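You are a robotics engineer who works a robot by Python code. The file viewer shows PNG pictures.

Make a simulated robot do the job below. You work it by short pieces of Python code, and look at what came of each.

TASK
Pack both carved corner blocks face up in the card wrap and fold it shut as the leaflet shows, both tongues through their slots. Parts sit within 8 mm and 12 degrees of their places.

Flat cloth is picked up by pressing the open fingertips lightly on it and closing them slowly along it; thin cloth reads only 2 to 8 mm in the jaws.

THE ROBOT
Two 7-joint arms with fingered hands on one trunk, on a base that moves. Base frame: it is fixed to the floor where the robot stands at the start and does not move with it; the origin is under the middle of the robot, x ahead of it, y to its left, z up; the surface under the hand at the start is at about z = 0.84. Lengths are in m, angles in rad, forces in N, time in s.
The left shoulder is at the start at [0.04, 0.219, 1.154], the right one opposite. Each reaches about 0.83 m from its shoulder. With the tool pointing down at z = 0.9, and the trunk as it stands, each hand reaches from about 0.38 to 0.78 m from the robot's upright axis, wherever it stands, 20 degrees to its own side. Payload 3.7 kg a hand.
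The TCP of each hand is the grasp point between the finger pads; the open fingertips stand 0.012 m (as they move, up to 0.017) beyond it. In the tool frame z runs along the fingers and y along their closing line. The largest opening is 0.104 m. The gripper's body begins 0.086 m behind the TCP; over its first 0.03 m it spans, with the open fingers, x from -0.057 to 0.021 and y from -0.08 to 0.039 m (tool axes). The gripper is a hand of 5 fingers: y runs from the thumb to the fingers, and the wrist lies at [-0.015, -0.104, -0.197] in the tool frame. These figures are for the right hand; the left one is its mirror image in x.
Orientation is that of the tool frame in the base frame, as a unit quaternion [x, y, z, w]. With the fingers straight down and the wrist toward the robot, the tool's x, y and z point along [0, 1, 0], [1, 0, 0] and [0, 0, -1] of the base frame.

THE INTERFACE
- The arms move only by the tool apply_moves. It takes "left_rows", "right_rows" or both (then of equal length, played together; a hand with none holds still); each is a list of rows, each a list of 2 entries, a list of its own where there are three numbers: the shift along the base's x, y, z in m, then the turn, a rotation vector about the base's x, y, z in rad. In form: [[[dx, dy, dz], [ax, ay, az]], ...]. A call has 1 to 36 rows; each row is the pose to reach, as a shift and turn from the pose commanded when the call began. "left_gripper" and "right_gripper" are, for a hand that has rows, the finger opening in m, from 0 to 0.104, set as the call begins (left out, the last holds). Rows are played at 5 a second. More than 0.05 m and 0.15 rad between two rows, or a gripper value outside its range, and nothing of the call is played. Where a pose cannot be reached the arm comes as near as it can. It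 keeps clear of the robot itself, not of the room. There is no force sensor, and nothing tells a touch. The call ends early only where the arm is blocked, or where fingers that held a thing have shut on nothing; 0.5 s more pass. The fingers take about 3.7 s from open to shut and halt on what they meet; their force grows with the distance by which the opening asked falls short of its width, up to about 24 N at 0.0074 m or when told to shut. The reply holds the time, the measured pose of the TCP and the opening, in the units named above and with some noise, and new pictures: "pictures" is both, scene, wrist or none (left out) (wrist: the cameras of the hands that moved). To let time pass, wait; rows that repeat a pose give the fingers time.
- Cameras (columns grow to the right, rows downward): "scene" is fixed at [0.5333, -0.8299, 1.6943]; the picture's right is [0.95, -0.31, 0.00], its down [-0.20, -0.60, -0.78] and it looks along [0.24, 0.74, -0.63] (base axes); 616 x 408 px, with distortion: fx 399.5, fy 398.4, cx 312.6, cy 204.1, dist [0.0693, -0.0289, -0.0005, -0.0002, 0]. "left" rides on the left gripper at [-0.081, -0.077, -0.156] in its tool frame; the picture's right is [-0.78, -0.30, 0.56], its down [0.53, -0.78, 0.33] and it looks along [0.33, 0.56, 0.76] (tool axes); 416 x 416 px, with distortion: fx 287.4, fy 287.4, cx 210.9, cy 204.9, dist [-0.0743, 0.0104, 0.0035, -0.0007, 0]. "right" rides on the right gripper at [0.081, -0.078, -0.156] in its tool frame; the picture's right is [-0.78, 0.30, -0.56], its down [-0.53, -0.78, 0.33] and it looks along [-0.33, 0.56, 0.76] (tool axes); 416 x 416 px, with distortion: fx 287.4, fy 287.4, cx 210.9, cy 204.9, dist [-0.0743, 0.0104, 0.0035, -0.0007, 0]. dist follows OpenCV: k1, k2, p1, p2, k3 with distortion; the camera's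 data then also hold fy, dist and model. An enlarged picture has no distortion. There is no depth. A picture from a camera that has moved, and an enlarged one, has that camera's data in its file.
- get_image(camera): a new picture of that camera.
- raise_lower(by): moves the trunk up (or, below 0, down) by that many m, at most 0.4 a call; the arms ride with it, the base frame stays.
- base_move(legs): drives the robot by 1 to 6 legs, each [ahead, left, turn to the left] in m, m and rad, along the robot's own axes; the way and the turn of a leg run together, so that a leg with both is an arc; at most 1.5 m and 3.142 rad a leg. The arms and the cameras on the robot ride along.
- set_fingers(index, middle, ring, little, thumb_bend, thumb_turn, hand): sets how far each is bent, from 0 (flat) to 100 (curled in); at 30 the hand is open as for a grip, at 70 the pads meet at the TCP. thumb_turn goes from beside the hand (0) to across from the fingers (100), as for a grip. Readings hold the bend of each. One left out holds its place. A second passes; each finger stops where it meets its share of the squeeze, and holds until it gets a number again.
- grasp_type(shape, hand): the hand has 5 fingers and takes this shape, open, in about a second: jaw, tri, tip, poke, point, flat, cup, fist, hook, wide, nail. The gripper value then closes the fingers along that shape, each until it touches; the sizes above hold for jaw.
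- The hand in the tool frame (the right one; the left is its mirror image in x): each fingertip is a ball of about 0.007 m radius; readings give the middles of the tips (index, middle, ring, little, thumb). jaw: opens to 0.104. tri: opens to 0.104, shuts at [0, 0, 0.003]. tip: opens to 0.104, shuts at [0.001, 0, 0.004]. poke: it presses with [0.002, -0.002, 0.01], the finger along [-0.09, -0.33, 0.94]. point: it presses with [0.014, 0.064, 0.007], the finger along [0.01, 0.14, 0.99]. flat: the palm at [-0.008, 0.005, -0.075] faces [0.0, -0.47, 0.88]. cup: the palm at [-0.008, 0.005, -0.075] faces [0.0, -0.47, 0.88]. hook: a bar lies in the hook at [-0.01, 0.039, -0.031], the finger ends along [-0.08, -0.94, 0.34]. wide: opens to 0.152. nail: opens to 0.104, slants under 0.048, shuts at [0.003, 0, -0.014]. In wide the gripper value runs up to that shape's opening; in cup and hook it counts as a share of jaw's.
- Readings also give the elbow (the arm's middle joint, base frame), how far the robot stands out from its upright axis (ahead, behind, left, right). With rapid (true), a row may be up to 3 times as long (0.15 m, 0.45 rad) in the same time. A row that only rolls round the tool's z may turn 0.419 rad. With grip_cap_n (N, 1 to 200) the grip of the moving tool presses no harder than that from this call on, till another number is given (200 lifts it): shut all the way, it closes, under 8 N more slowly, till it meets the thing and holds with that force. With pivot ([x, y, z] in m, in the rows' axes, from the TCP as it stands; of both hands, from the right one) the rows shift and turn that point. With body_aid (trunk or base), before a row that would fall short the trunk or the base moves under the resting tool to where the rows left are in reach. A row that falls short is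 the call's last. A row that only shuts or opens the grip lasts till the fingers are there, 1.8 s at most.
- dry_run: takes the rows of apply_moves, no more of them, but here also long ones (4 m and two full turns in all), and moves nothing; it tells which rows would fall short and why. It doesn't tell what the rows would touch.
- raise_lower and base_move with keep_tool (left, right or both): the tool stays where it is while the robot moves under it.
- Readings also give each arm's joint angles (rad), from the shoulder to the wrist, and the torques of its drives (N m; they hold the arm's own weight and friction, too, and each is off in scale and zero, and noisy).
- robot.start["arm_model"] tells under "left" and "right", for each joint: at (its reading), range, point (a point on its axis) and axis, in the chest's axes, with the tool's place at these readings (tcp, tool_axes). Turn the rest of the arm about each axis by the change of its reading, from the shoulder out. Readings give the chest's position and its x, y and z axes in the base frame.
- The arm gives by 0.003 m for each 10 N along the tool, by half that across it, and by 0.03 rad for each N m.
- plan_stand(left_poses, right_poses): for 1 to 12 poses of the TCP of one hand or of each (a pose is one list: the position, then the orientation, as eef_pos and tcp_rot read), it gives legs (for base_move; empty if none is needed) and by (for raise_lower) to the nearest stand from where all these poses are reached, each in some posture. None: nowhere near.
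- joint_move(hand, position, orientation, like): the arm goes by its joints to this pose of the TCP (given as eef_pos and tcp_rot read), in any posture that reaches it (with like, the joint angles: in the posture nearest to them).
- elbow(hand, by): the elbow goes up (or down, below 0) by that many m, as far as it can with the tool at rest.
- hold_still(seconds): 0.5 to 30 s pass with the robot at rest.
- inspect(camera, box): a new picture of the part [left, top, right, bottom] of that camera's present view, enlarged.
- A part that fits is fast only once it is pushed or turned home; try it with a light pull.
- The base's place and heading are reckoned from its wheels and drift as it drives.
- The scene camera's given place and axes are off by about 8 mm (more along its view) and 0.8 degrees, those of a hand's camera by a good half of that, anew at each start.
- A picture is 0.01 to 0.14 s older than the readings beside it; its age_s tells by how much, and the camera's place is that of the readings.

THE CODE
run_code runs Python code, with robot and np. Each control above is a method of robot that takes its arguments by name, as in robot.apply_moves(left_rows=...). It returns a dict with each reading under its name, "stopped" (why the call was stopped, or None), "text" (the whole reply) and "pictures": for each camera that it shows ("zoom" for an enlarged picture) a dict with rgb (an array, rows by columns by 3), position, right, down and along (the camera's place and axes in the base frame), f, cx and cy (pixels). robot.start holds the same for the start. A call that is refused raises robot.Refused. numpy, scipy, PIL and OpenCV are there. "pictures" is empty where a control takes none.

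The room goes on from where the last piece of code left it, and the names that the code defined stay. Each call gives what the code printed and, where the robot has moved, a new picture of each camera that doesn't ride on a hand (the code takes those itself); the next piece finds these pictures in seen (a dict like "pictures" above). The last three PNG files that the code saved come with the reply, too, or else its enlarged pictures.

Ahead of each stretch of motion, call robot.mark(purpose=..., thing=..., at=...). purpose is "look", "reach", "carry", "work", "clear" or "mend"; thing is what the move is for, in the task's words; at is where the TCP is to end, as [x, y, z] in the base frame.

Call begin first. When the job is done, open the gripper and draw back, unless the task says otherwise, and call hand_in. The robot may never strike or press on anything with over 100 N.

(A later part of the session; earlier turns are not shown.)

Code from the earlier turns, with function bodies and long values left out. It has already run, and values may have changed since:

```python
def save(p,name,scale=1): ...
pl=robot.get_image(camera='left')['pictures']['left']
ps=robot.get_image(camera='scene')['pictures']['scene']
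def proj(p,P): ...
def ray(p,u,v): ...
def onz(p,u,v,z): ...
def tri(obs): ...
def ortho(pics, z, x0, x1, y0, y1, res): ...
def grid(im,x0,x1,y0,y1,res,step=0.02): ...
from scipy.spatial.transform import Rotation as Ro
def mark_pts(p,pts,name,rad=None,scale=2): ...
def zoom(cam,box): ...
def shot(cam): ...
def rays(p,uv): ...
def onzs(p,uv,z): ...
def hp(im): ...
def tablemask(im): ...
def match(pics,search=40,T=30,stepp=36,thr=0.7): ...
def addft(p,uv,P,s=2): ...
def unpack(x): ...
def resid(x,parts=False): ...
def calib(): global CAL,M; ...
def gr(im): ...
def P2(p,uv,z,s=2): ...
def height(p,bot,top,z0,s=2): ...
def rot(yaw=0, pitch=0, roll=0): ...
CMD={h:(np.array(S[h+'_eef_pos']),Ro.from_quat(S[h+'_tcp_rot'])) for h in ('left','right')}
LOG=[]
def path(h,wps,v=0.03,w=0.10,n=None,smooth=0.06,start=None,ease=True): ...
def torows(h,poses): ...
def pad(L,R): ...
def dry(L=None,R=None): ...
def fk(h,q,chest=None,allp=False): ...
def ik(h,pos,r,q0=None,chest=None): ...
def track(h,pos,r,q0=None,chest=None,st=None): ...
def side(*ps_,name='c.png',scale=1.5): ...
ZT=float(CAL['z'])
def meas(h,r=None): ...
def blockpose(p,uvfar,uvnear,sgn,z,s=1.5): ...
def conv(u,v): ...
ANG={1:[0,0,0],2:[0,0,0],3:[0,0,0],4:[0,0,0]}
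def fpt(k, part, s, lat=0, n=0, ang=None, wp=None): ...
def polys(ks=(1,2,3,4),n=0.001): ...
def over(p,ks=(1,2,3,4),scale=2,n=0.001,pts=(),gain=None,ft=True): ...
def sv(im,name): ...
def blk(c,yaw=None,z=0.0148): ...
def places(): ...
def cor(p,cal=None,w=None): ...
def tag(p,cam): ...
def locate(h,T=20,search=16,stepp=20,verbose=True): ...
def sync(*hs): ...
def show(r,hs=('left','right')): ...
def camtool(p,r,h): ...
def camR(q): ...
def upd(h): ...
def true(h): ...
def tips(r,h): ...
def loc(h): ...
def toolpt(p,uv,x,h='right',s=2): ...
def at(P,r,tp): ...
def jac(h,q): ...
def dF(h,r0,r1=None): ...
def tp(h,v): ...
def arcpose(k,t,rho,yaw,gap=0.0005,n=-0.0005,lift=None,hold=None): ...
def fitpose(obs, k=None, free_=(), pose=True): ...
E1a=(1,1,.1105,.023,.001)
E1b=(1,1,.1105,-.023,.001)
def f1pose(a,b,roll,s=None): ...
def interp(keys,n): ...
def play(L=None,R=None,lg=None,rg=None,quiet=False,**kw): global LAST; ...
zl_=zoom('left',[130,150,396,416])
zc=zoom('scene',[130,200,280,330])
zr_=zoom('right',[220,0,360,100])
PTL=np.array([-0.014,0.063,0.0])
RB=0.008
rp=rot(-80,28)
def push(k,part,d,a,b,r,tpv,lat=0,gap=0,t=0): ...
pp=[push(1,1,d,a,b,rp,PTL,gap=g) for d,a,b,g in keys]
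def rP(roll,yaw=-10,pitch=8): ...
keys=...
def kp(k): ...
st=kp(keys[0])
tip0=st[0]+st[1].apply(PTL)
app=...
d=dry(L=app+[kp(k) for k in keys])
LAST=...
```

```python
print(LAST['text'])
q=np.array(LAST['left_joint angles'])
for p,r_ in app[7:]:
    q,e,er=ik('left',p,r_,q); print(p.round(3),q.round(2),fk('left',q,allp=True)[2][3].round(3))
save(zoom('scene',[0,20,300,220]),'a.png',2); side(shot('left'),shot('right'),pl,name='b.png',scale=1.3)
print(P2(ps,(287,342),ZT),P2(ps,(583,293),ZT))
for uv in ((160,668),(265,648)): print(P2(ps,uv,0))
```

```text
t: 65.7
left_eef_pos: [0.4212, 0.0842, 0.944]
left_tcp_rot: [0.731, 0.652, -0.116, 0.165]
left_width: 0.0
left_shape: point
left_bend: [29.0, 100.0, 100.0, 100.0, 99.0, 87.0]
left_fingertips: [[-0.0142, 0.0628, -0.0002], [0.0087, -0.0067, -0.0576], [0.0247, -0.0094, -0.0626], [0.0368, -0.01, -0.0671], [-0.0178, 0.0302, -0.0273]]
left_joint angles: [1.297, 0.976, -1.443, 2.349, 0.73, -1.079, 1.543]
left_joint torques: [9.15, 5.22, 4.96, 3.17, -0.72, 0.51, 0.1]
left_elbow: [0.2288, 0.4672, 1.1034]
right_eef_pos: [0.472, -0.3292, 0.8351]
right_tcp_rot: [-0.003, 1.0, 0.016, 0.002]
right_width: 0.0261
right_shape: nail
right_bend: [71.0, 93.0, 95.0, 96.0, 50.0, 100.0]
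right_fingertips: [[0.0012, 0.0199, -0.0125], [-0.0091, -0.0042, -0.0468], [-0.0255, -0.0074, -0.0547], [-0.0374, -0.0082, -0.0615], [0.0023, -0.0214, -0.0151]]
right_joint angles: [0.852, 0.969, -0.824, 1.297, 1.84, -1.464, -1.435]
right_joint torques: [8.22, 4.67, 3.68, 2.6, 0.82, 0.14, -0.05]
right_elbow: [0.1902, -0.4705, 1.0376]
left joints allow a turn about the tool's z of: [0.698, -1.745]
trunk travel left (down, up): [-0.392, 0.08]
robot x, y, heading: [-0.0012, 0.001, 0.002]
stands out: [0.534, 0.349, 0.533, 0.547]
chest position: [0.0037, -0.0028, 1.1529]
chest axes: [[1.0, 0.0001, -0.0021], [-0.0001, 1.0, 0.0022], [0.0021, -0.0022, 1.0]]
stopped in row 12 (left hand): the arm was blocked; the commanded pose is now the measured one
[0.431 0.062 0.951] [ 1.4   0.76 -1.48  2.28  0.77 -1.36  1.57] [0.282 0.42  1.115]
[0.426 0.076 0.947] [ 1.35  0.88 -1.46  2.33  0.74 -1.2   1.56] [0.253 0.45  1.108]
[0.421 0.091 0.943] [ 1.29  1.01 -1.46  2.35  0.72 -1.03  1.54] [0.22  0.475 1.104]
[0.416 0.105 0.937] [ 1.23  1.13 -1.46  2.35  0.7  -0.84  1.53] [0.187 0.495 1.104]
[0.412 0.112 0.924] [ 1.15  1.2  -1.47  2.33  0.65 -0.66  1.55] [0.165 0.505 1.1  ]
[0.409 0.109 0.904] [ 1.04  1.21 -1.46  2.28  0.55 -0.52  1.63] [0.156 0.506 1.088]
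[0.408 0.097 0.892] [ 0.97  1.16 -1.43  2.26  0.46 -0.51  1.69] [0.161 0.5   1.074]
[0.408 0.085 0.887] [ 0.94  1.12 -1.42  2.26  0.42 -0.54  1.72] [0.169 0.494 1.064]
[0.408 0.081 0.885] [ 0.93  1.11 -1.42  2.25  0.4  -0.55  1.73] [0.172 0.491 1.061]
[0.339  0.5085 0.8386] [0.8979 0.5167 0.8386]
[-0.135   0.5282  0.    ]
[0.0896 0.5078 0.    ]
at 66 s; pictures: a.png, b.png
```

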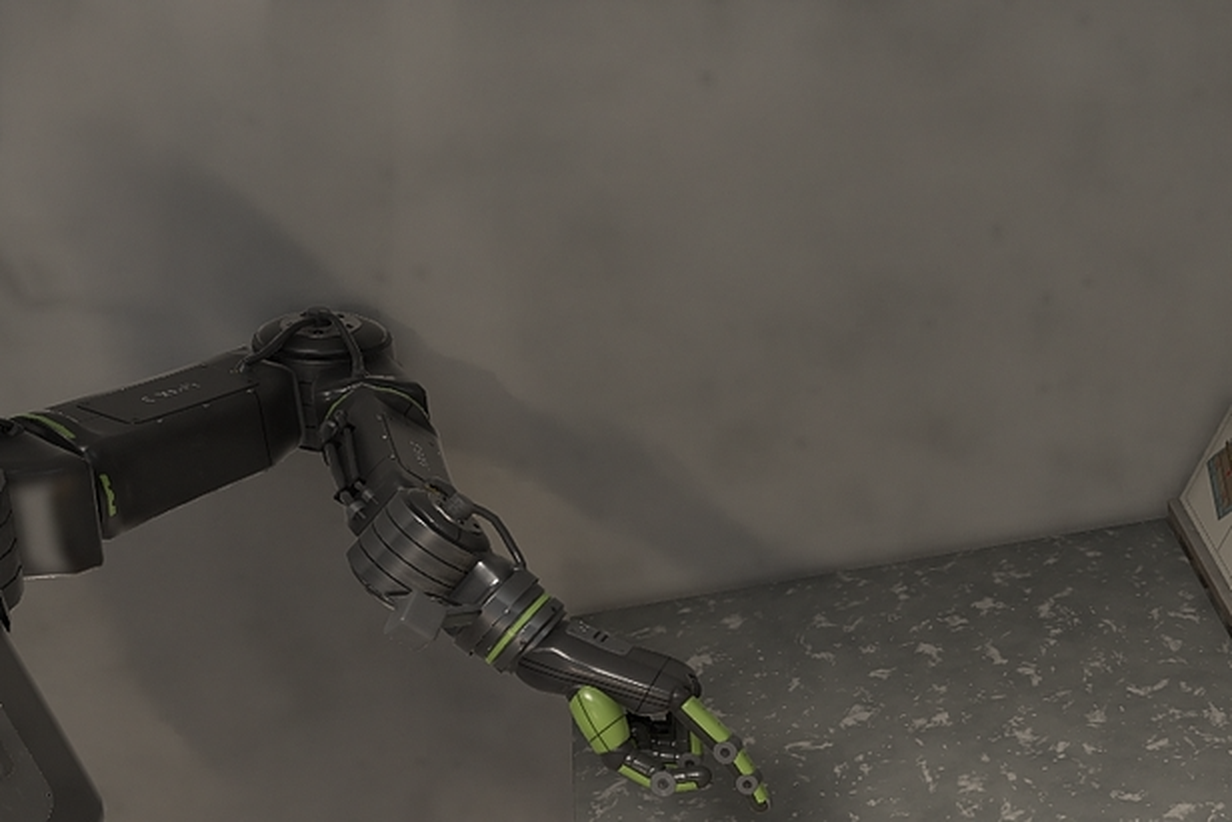

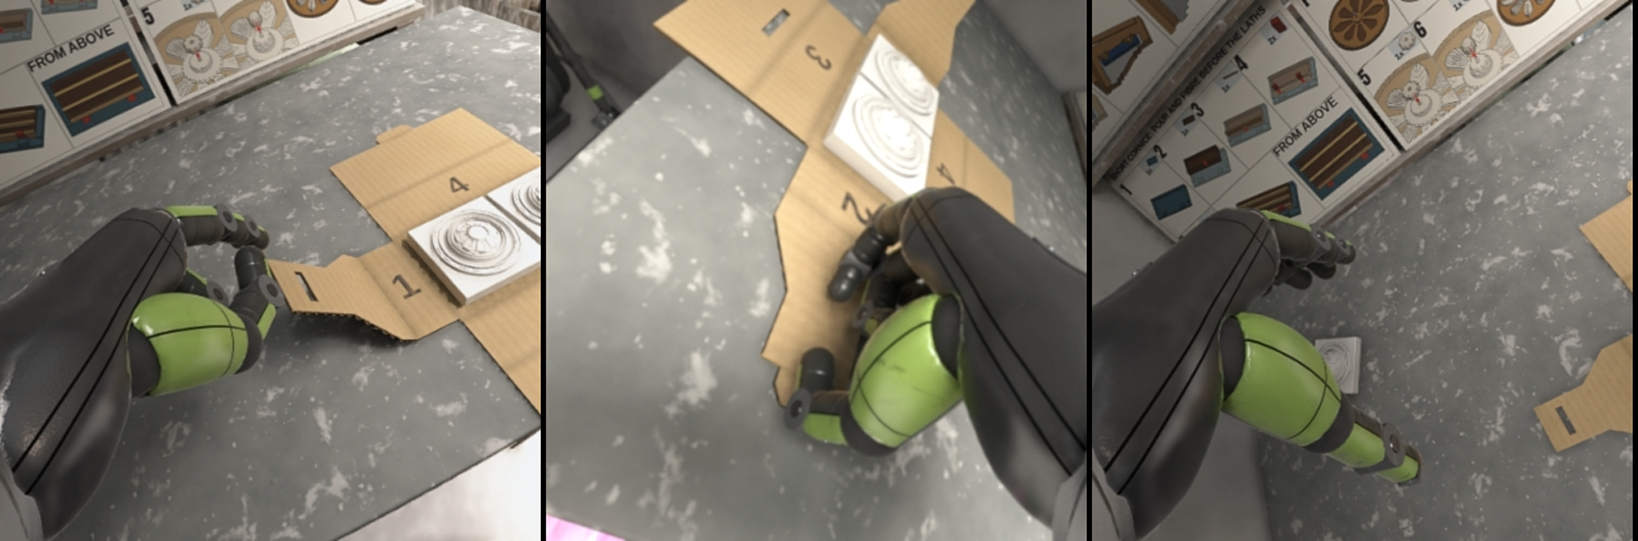

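```python
robot.mark(purpose='mend',thing='left elbow clear of the wall',at=list(LAST['left_eef_pos']))
r=robot.elbow(hand='left',by=-0.16); LAST=r; LOG.append(r); print(r['stopped'],r['left_elbow'],r['stands out']); loc('left'); CMD['left']=true('left')
def elbows(h,poses):
    q=np.array(LAST[h+'_joint angles']); E=[]; worst=0
    for p,r_ in poses:
        q,e,er=ik(h,p,r_,q); E.append(fk(h,q,allp=True)[2][3]); worst=max(worst,e)
    return np.array(E),q,worst
play0=play
def play(L=None,R=None,**kw):
    for h,x in (('left',L),('right',R)):
        if x:
            E,q,worst=elbows(h,x); lim=0.425 if h=='left' else 0.54
            assert np.abs(E[:,1]).max()<lim,(h,'elbow',E[np.abs(E[:,1]).argmax()])
            assert not ((E[:,0]>0.26)&(E[:,2]<0.93)).any(),(h,'elbow low',E)
            assert worst<3,(h,'reach',worst,q)
    r=play0(L=L,R=R,**kw); print(' elbows',r['left_elbow'],r['right_elbow']); return r
zl_=zoom('left',[100,100,350,350])
fitpose([(zl_,(413,459),E1b),(zl_,(573,467),(1,1,.0553,-.023,.001)),(zoom('scene',[140,190,260,290]),(437,300),E1b)],1,(0,1),pose=False)
def rP(roll,yaw=-5,pitch=4): return rot(yaw,pitch,roll)
keys=[(0.104,2,43,0.007,-28),(0.096,10,56,0,-28),(0.072,16,71,0,-25),(0.050,14,91,0,-22),(0.039,8,112,0,-18),(0.033,2,136,0,-14)]
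st=kp(keys[0]); tip0=st[0]+st[1].apply(PTL); print(tip0,fpt(1,1,.1105))
app=path('left',[at(tip0+[0.004,0.016,0.035],rP(-26),PTL),at(tip0+[0,0.014,0.006],rP(-28),PTL),st],smooth=0.04,n=6)
print(elbows('left',app+[kp(k) for k in keys]))
side(over(zl_,gain=0.7),name='b.png',scale=1)
```

```text
stopped (left hand): the arm was blocked; the commanded pose is now the measured one [0.2261, 0.4706, 1.0978] [0.534, 0.349, 0.533, 0.548]
left locate n 409 mm [ 1.1 -1.5 -0.9] deg [-0.07 -0.18 -0.08] med res 0.06
left t 66.5 [0.419  0.0848 0.9438] err mm [-1.4  0.4  0.4] deg [0.1 0.2 0. ] w 0.0 q [1.251, 0.972, -1.395, 2.351, 0.731, -1.096, 1.52] tq [11.03, 6.6, 4.97, 3.53, -0.75, 0.49, 0.11]
 tips [[0.4795, 0.066, 0.955], [0.4455, 0.0763, 0.9784]]
WP [ 0.4694 -0.1347  0.2575] ang [ 1.6 45.4  0. ] res [ 0.3 -0.9 -2.5 -0.  -0.5  0.9]
[0.4685 0.0759 0.9038] [0.4685 0.0671 0.9215]
(array([[0.2205, 0.4722, 1.0955],
       [0.2038, 0.4832, 1.095 ],
       [0.1935, 0.4884, 1.0913],
       [0.1895, 0.4888, 1.0838],
       [0.1946, 0.4836, 1.0754],
       [0.1993, 0.4795, 1.0714],
       [0.1993, 0.4795, 1.0714],
       [0.2363, 0.452 , 1.0688],
       [0.2699, 0.4134, 1.0563],
       [0.2828, 0.3898, 1.0441],
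       [0.292 , 0.3724, 1.0391],
       [0.3007, 0.3544, 1.0358]]), array([ 1.141 ,  0.5078, -1.5594,  2.1715,  0.427 , -1.4183,  1.696 ]), np.float64(0.0026505924909852913))
at 67 s; pictures: scene, b.png
```

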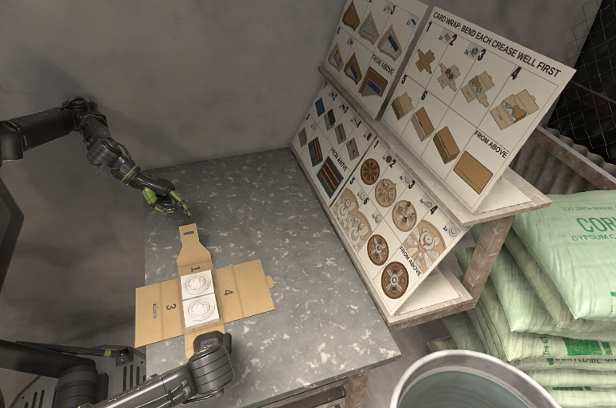

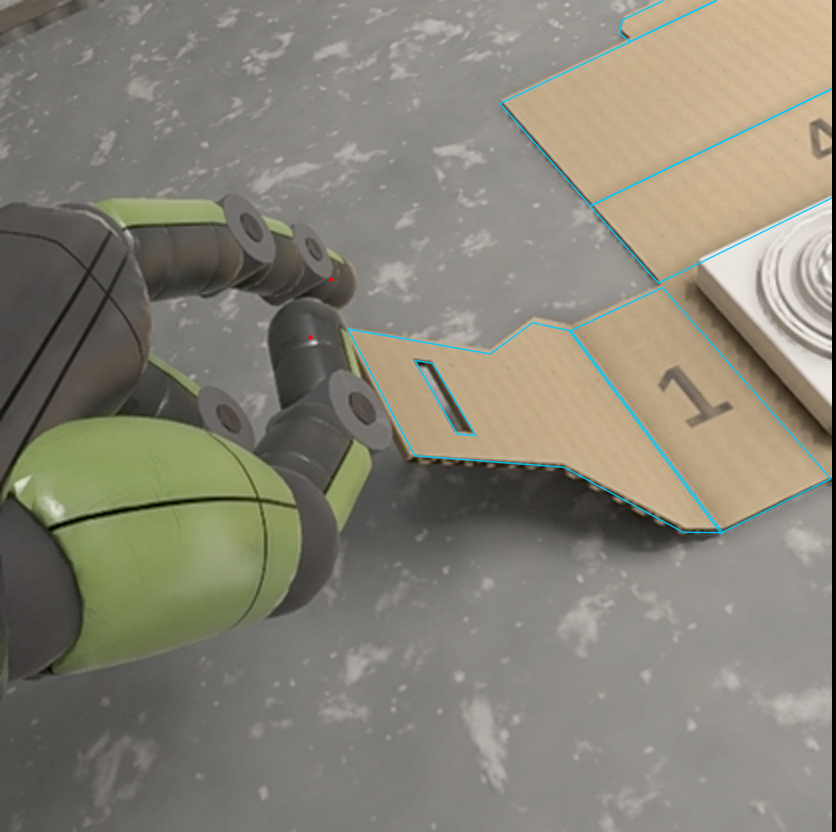

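```python
def swivel(h,q,n=14,sgn=-1):
    pts=fk(h,q,allp=True)[2]; s,e,w=pts[1],pts[3],pts[5]; ax=(w-s)/np.linalg.norm(w-s)
    d=1 if np.cross(ax,e-s)[2]*sgn>0 else -1
    return np.array([s+Ro.from_rotvec(ax*d*np.radians(a)).apply(e-s) for a in np.arange(0,91,10)])
back=path('left',[at([0.492,0.05,0.96],rP(0),PTL)],n=6)
E,q,w=elbows('left',[CMD['left']]+back); print(E,q); print(swivel('left',q))
```

```text
[[0.2275 0.4672 1.0961]
 [0.2352 0.4616 1.0977]
 [0.2531 0.4472 1.1024]
 [0.2706 0.431  1.1083]
 [0.2867 0.4135 1.115 ]
 [0.3011 0.3953 1.1221]
 [0.3066 0.3874 1.1252]] [ 1.4528  0.626  -1.4854  2.2445  0.7934 -1.5954  1.4887]
[[0.3066 0.3874 1.1252]
 [0.302  0.3805 1.0797]
 [0.2942 0.3665 1.0364]
 [0.2836 0.3458 0.9965]
 [0.2704 0.3191 0.9612]
 [0.2551 0.287  0.9316]
 [0.2381 0.2508 0.9087]
 [0.2199 0.2113 0.893 ]
 [0.2011 0.1698 0.8851]
 [0.1822 0.1276 0.8853]]
at 67 s; pictures: none, as the robot has not moved
```

```python
r=play0(L=back); print(r['left_elbow'],r['stands out'])
if not r['stopped']:
    r=robot.elbow(hand='left',by=-0.15); LAST=r; LOG.append(r); print(r['stopped'],r['left_elbow'],r['stands out'])
loc('left'); sync('left')
app=path('left',[at(tip0+[0.008,0.012,0.045],rP(-18),PTL),at(tip0+[0,0.016,0.008],rP(-28),PTL),st],smooth=0.04,n=8)
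print(elbows('left',app+[kp(k) for k in keys])); dry(L=app+[kp(k) for k in keys])
side(shot('scene'),name='b.png',scale=1)
```

```text
left t 68.2 [0.4302 0.0713 0.9559] err mm [-0.4  1.9  0.3] deg [ 0.1 -0.3 -0.2] w 0.0 q [1.442, 0.628, -1.466, 2.253, 0.789, -1.606, 1.48] tq [11.18, 2.29, 4.71, 2.9, -1.02, 0.13, 0.2]
[0.3063, 0.3908, 1.1201] [0.534, 0.349, 0.452, 0.546]
None [0.2763, 0.3351, 0.9805] [0.534, 0.349, 0.408, 0.547]
left locate n 297 mm [-0.8 -0.5 -1. ] deg [-0.01 -0.09 -0.09] med res 0.05
left t 69.5 [0.4316 0.07   0.9559] err mm [0.9 0.6 0.3] deg [-0.2 -0.2 -0.1] w 0.0 q [0.892, 0.426, -0.881, 2.253, 0.476, -1.934, 1.028] tq [11.09, 2.69, 3.35, 4.61, -0.86, 0.38, 0.17]
 tips [[0.4927, 0.0504, 0.9607], [0.458, 0.0499, 0.9854]]
(array([[0.2719, 0.3408, 0.9764],
       [0.2545, 0.3586, 0.968 ],
       [0.2324, 0.3785, 0.9601],
       [0.2078, 0.3978, 0.9542],
       [0.1794, 0.4133, 0.947 ],
       [0.1491, 0.4242, 0.9395],
       [0.1373, 0.4214, 0.9313],
       [0.1393, 0.4154, 0.9269],
       [0.1393, 0.4154, 0.9269],
       [0.1781, 0.3786, 0.9185],
       [0.1992, 0.3423, 0.9101],
       [0.2013, 0.3265, 0.904 ],
       [0.2055, 0.3162, 0.9025],
       [0.2108, 0.305 , 0.9019]]), array([ 0.5547,  0.329 , -0.9584,  2.1701,  0.1831, -1.6039,  1.1201]), np.float64(0.003580181544705307))
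every row is in reach
left fingertips at the last pose, as now bent (base frame): [[0.469, -0.028, 0.87], [0.399, 0.014, 0.915], [0.397, 0.031, 0.916], [0.398, 0.044, 0.917], [0.436, -0.022, 0.894]]
at 70 s; pictures: scene, b.png
```

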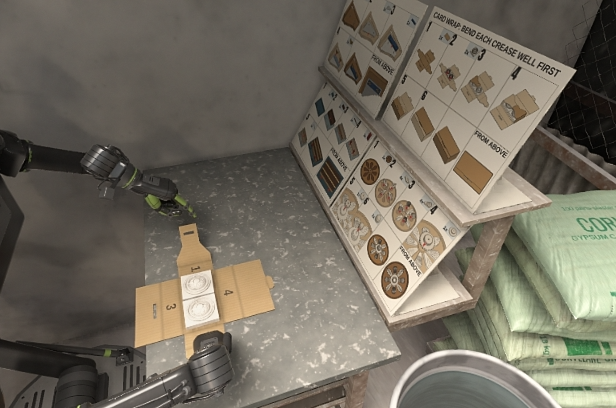

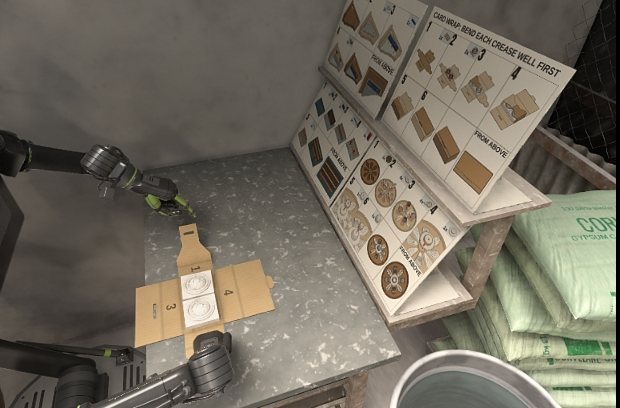

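```python
keys[0]=(0.104,2,45,0.006,-26)
st=kp(keys[0]); tip0=st[0]+st[1].apply(PTL)
app=path('left',[at(tip0+[0.008,0.010,0.042],rP(-16),PTL),at(tip0+[0,0.013,0.008],rP(-23),PTL),st],smooth=0.04,n=8)
E,_,_=elbows('left',app); print(E[:,1])
robot.mark(purpose='reach',thing='flap 1',at=st[0].tolist())
r=play(L=app[:4]); print(E[3],r['stands out'])
if r['left_elbow'][1]<E[3,1]+0.012 and not r['stopped']:
    r=play(L=app[4:]); print(r['stands out'])
upd('left'); print(tips(LAST,'left')[0],tip0)
sv(over(zoom('scene',[140,190,260,290]),gain=0.6),'a.png')
side(over(zoom('left',[100,100,350,350]),gain=0.7),name='b.png',scale=1)
```

```text
[0.3397 0.3544 0.371  0.3873 0.4024 0.4143 0.4152 0.4125]
left t 70.8 [0.4183 0.0951 0.9443] err mm [0.2 0.2 0.3] deg [-0.2 -0.1 -0.2] w 0.0 q [0.681, 0.607, -0.682, 2.358, 0.595, -1.689, 1.054] tq [9.21, 4.24, 3.63, 4.37, -0.57, 0.67, 0.09]
 elbows [0.2209, 0.3894, 0.9573] [0.1925, -0.4727, 1.0406]
[0.2212 0.3873 0.9567] [0.534, 0.349, 0.465, 0.546]
left t 72.1 [0.4074 0.0874 0.8975] err mm [ 0.5 -1.6  0.2] deg [-0.3 -0.2  0. ] w 0.0 q [0.384, 0.695, -0.583, 2.346, 0.579, -1.325, 1.068] tq [7.91, 5.25, 3.08, 6.1, -0.58, 0.67, 0.12]
 elbows [0.1506, 0.4148, 0.9296] [0.1946, -0.4723, 1.0396]
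[0.534, 0.349, 0.489, 0.546]
[0.4671 0.0735 0.9084] [0.4685 0.0729 0.9074]
at 72 s; pictures: scene, a.png, b.png
```

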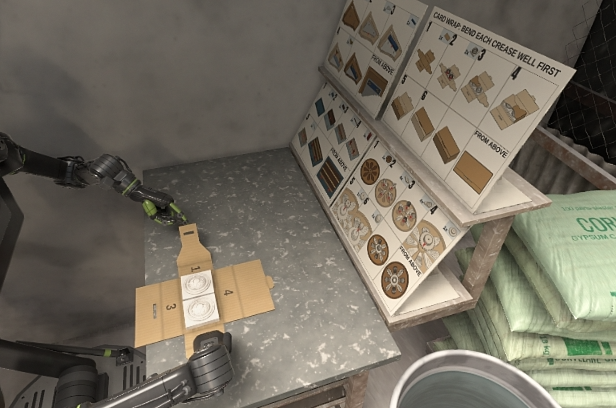

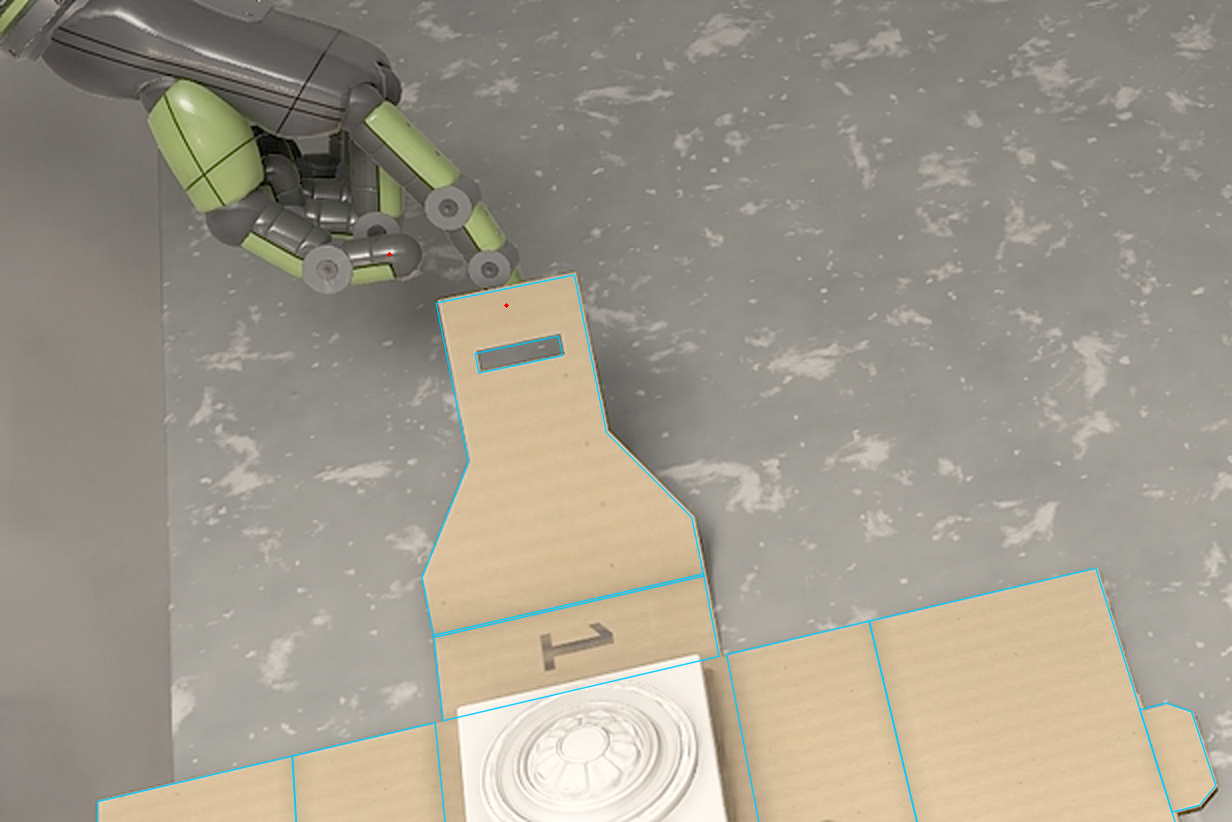

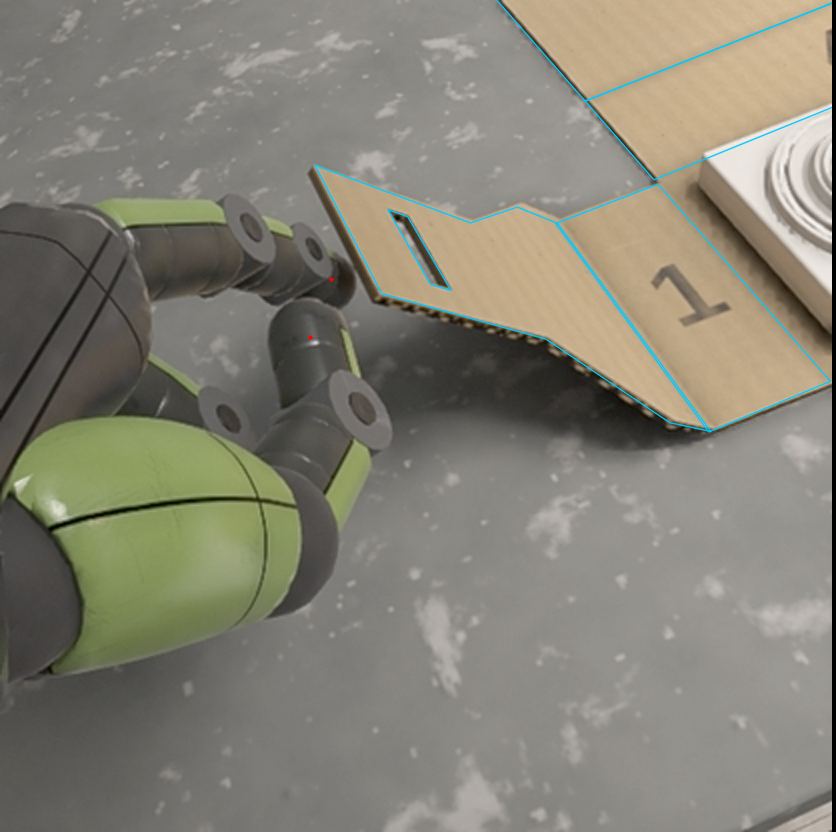

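```python
robot.mark(purpose='work',thing='flap 1',at=kp(keys[-1])[0].tolist())
r=play(L=path('left',[kp(k) for k in keys[1:4]],v=0.012))
upd('left'); ANG[1]=[14,91,0]
sv(over(zoom('scene',[130,210,280,330]),gain=0.6),'a.png')
side(over(zoom('left',[100,100,350,350]),gain=0.7),over(zoom('right',[220,0,360,100]),gain=0.7),name='b.png',scale=1)
```

```text
left t 74.7 [0.4053 0.0046 0.8908] err mm [-2.   2.4  1. ] deg [-0.1 -0.1  0.2] w 0.0 q [0.525, 0.401, -0.838, 2.26, 0.309, -1.534, 1.145] tq [8.03, 0.98, 2.18, 6.19, -0.33, 0.84, 0.09]
 elbows [0.2009, 0.3305, 0.9033] [0.1925, -0.47, 1.0385]
at 75 s; pictures: scene, a.png, b.png
```

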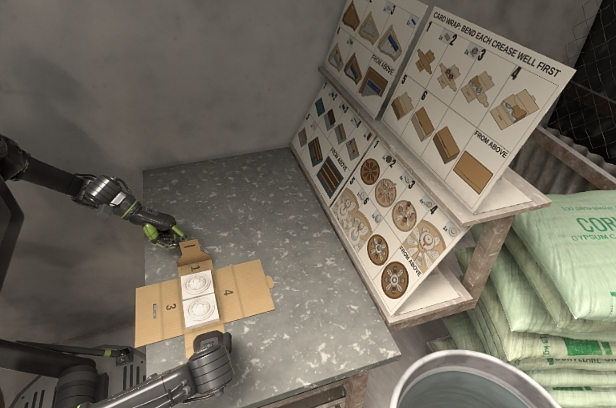

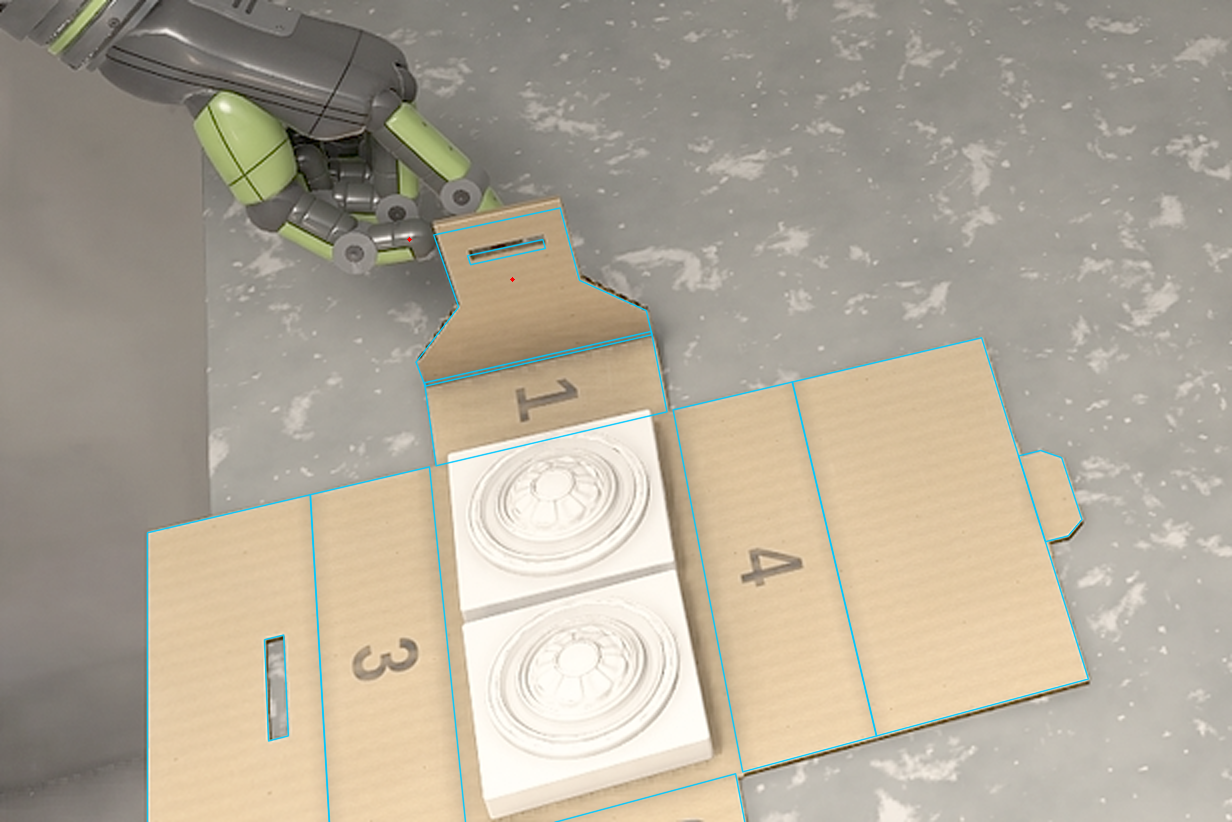

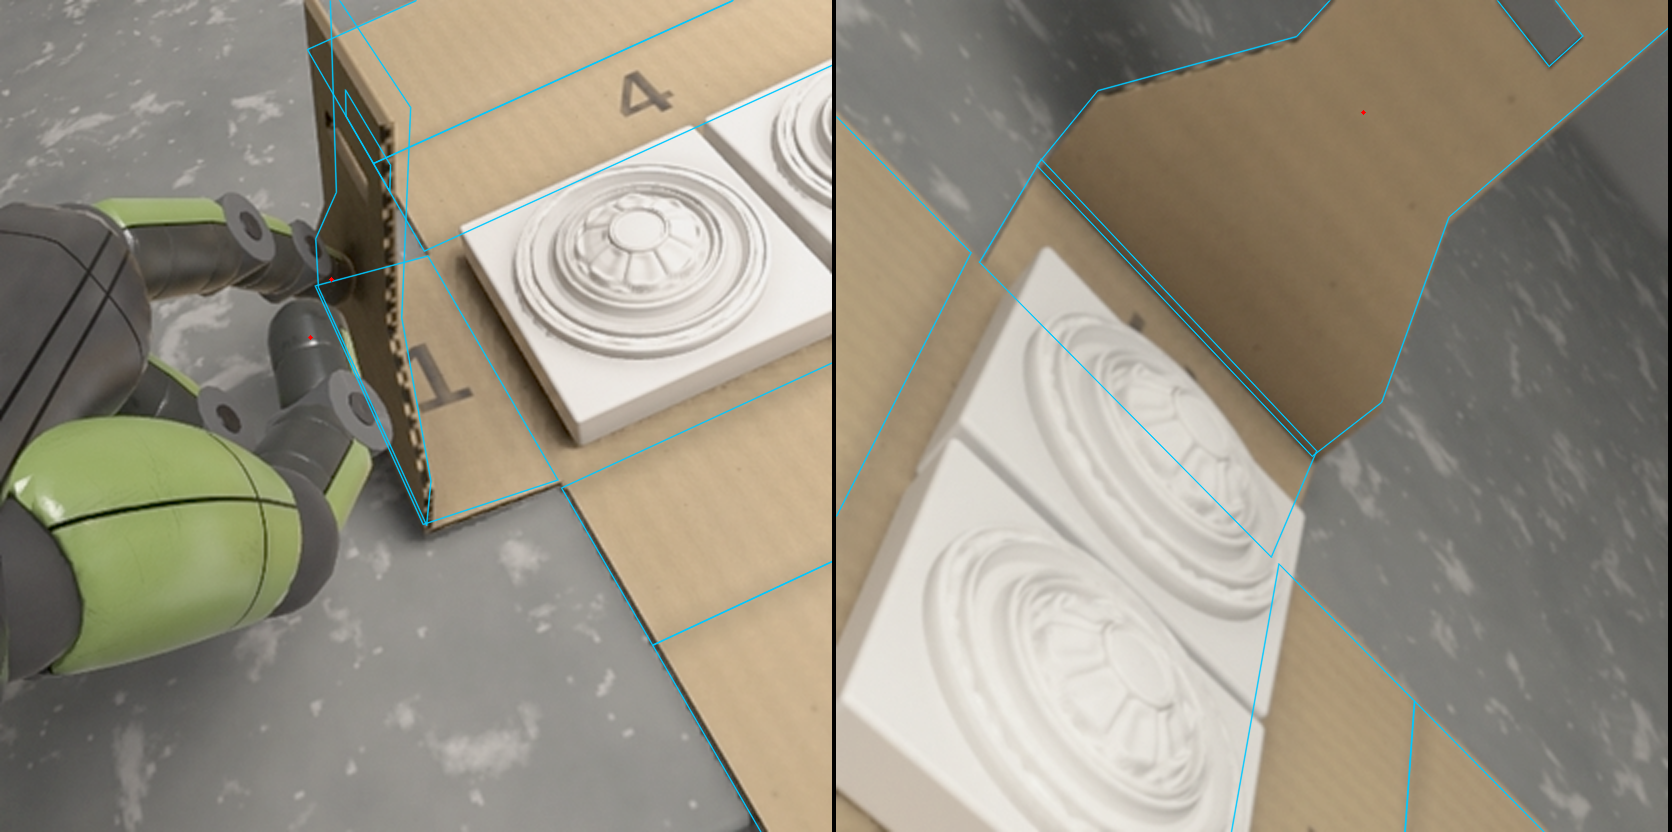

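```python
r=play(L=path('left',[kp(k) for k in keys[4:]],v=0.009))
upd('left'); ANG[1]=[2,134,0]
i0=over(zoom('left',[166,50,416,300]),gain=0.7)
k2=[(0.033,10,126,0,-14),(0.035,28,122,0,-14),(0.038,54,121,0,-14)]
r=play(L=path('left',[kp(k) for k in k2],v=0.009))
upd('left'); ANG[1]=[54,121,0]
sv(over(zoom('scene',[130,210,280,330]),gain=0.6),'a.png')
side(i0,over(zoom('left',[166,50,416,300]),gain=0.7),name='b.png',scale=1)
side(over(zoom('right',[220,0,360,140]),gain=0.7),name='c.png',scale=1)
```

```text
left t 76.2 [ 0.4049 -0.0108  0.8611] err mm [-2.5 -1.4 -0.2] deg [-0.1 -0.3 -0.2] w 0.0961 q [0.555, 0.332, -0.956, 2.18, 0.183, -1.602, 1.119] tq [7.95, 1.16, 2.07, 6.66, -0.22, 0.44, 0.06]
 elbows [0.2082, 0.3061, 0.9013] [0.1935, -0.4714, 1.0364]
left t 77.7 [ 0.4088 -0.0436  0.8756] err mm [ 1.2 -0.5  1.6] deg [-0.2 -0.2  0.1] w 0.0961 q [0.6, 0.218, -0.988, 2.126, 0.15, -1.669, 1.133] tq [9.44, -0.71, 2.75, 6.26, -0.59, 0.7, 0.07]
 elbows [0.2258, 0.2704, 0.9064] [0.193, -0.4732, 1.0394]
at 78 s; pictures: scene, a.png, b.png, c.png
```

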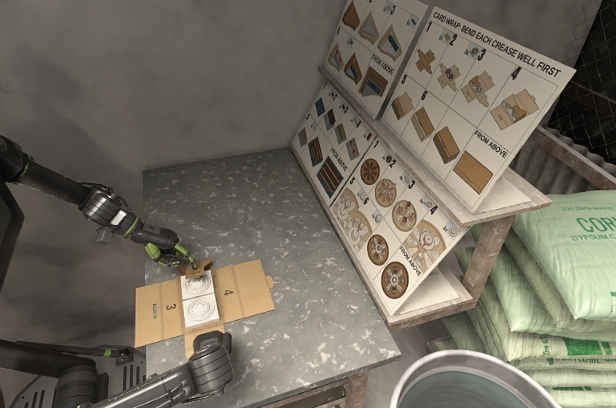

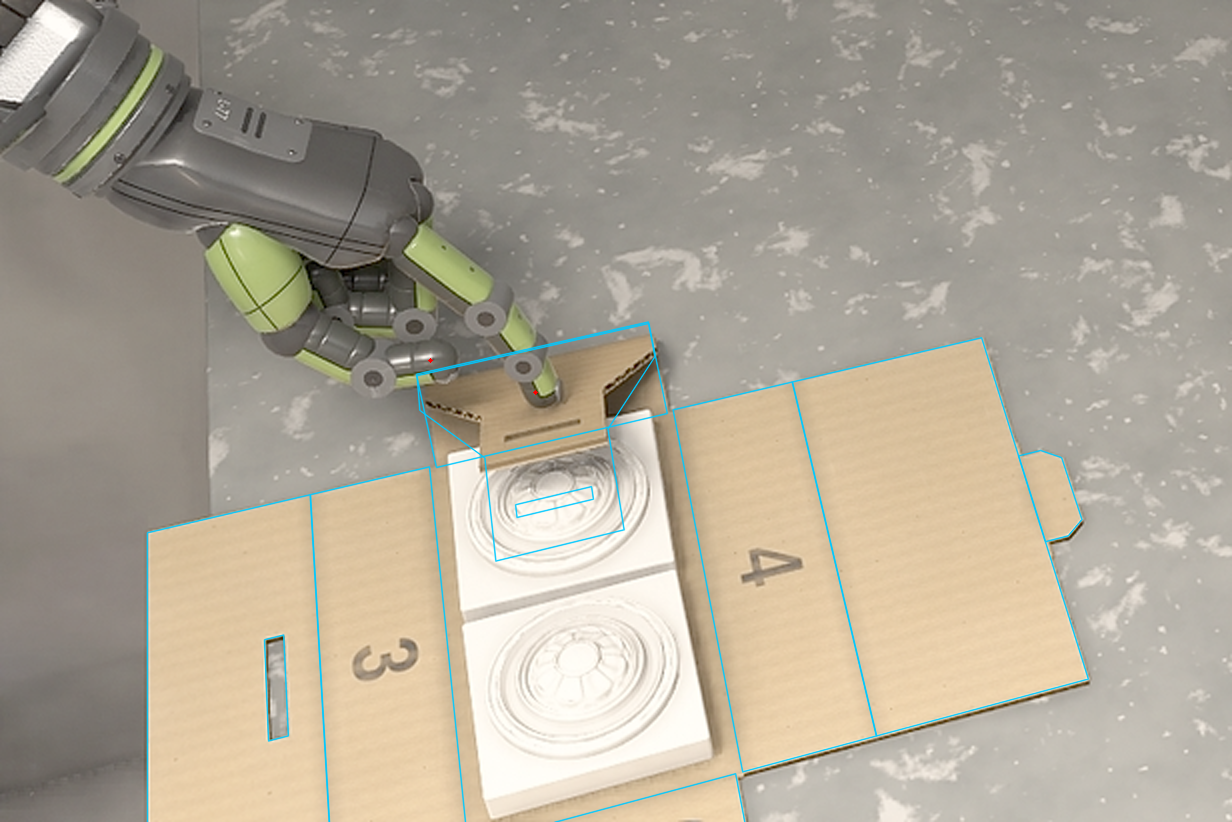

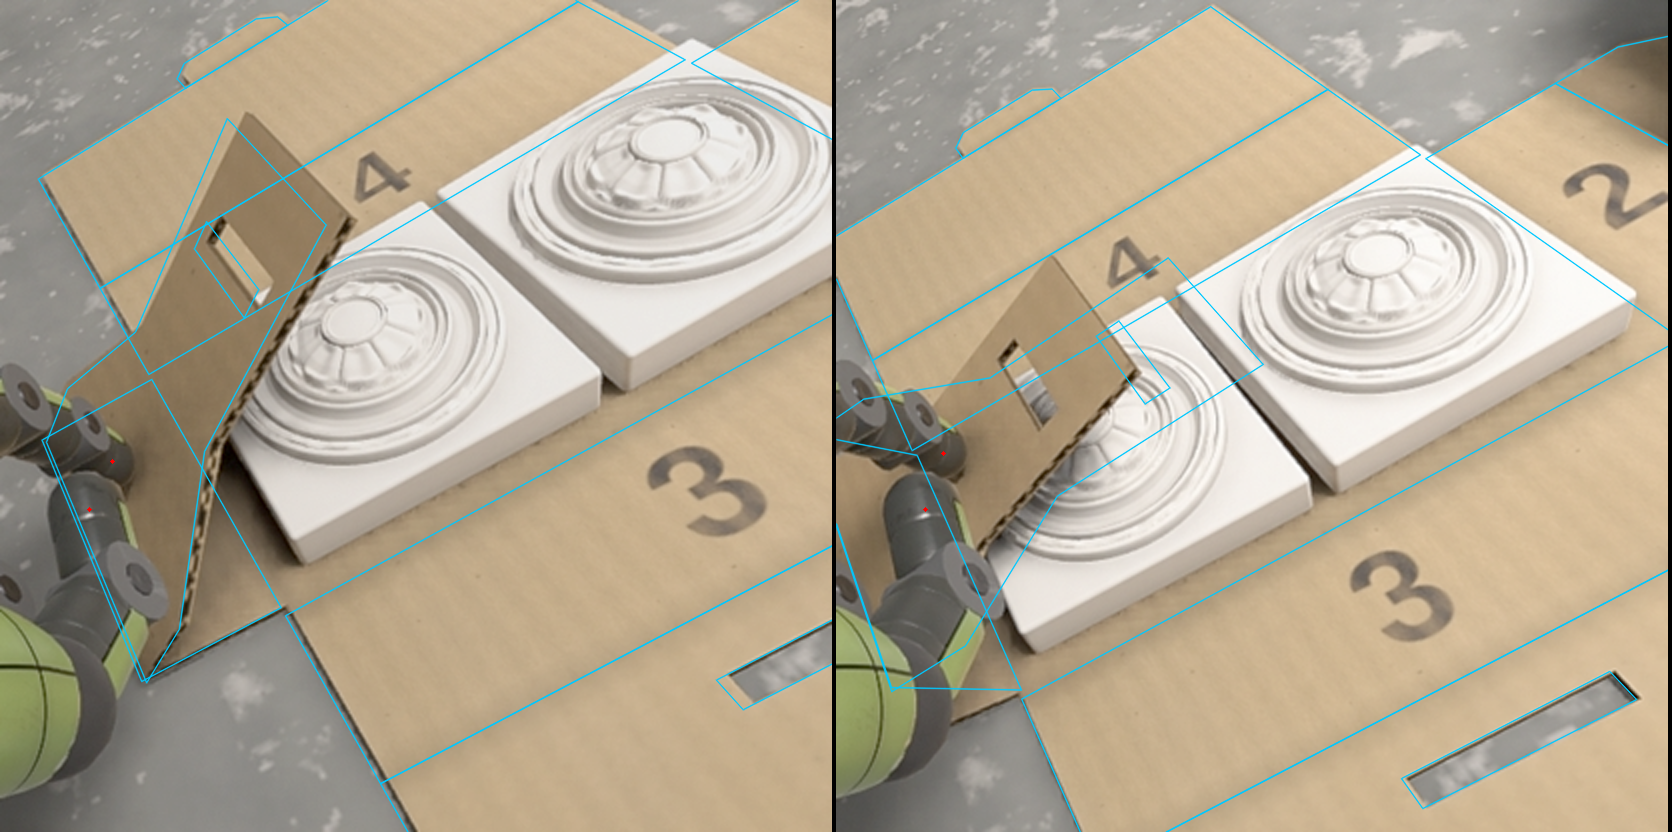

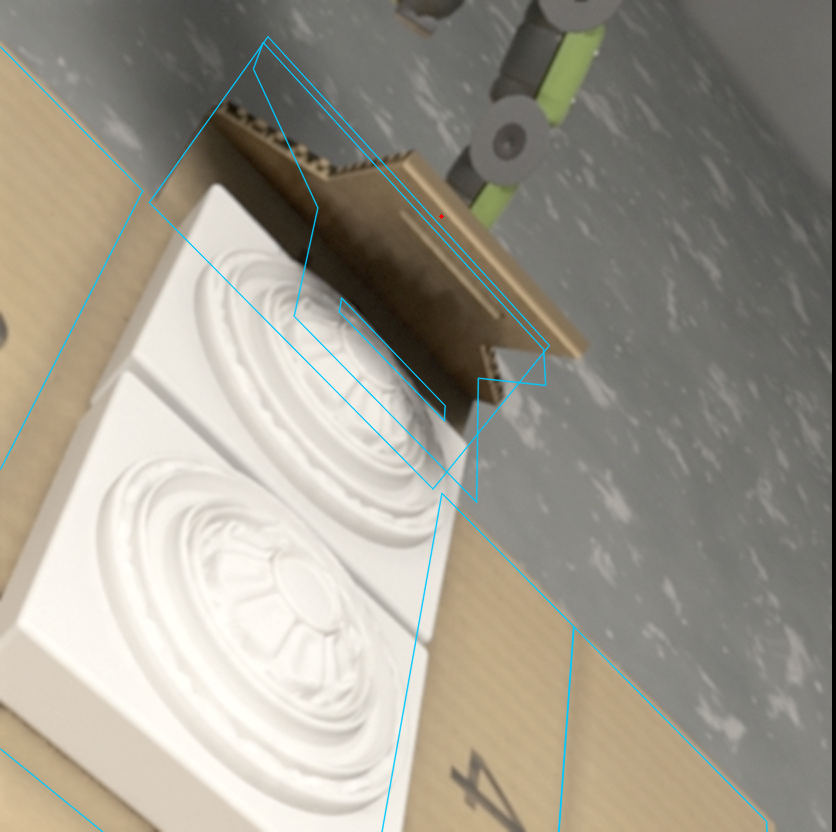

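```python
zr_=zoom('right',[220,0,360,140]); zl_=zoom('left',[166,50,416,300]); zc=zoom('scene',[130,210,280,330])
fitpose([(zr_,(402,160),E1b),(zr_,(579,358),E1a),(zl_,(1139-836,376),E1b),(zc,(481,471),E1b)],1,(0,1),pose=False)
k3=[(0.070,19,131,0,-14),(0.0875,21,133,-0.001,-14),(0.0885,36,132,-0.001,-14),(0.0885,51,128,-0.001,-14),(0.0885,64,119,-0.0015,-14)]
pp=path('left',[kp(k) for k in k3],v=0.010); d=dry(L=pp)
if 'every row' in d['text']:
    r=play(L=pp); upd('left'); ANG[1]=[64,119,0]
    sv(over(zoom('scene',[130,210,280,330]),gain=0.6),'a.png')
    side(over(zoom('left',[130,130,380,380]),gain=0.7),over(zoom('right',[220,0,360,140]),gain=0.7),name='b.png',scale=1)
```

```text
WP [ 0.4694 -0.1347  0.2575] ang [ 11.  141.1   0. ] res [-0.7 -0.2 -1.1 -1.  -0.2 -0.9 -0.7  0.3]
every row is in reach
left fingertips at the last pose, as now bent (base frame): [[0.471, -0.118, 0.877], [0.399, -0.077, 0.922], [0.398, -0.06, 0.923], [0.398, -0.047, 0.924], [0.436, -0.113, 0.901]]
left t 80.3 [ 0.4072 -0.0987  0.8698] err mm [-0.7  1.6  1.9] deg [-0.1 -0.7  0.2] w 0.0003 q [0.641, 0.065, -1.073, 1.983, 0.07, -1.667, 1.183] tq [8.0, -2.22, 1.4, 5.57, -0.08, 0.52, 0.06]
 elbows [0.2367, 0.2225, 0.9056] [0.1966, -0.4716, 1.037]
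at 80 s; pictures: scene, a.png, b.png
```

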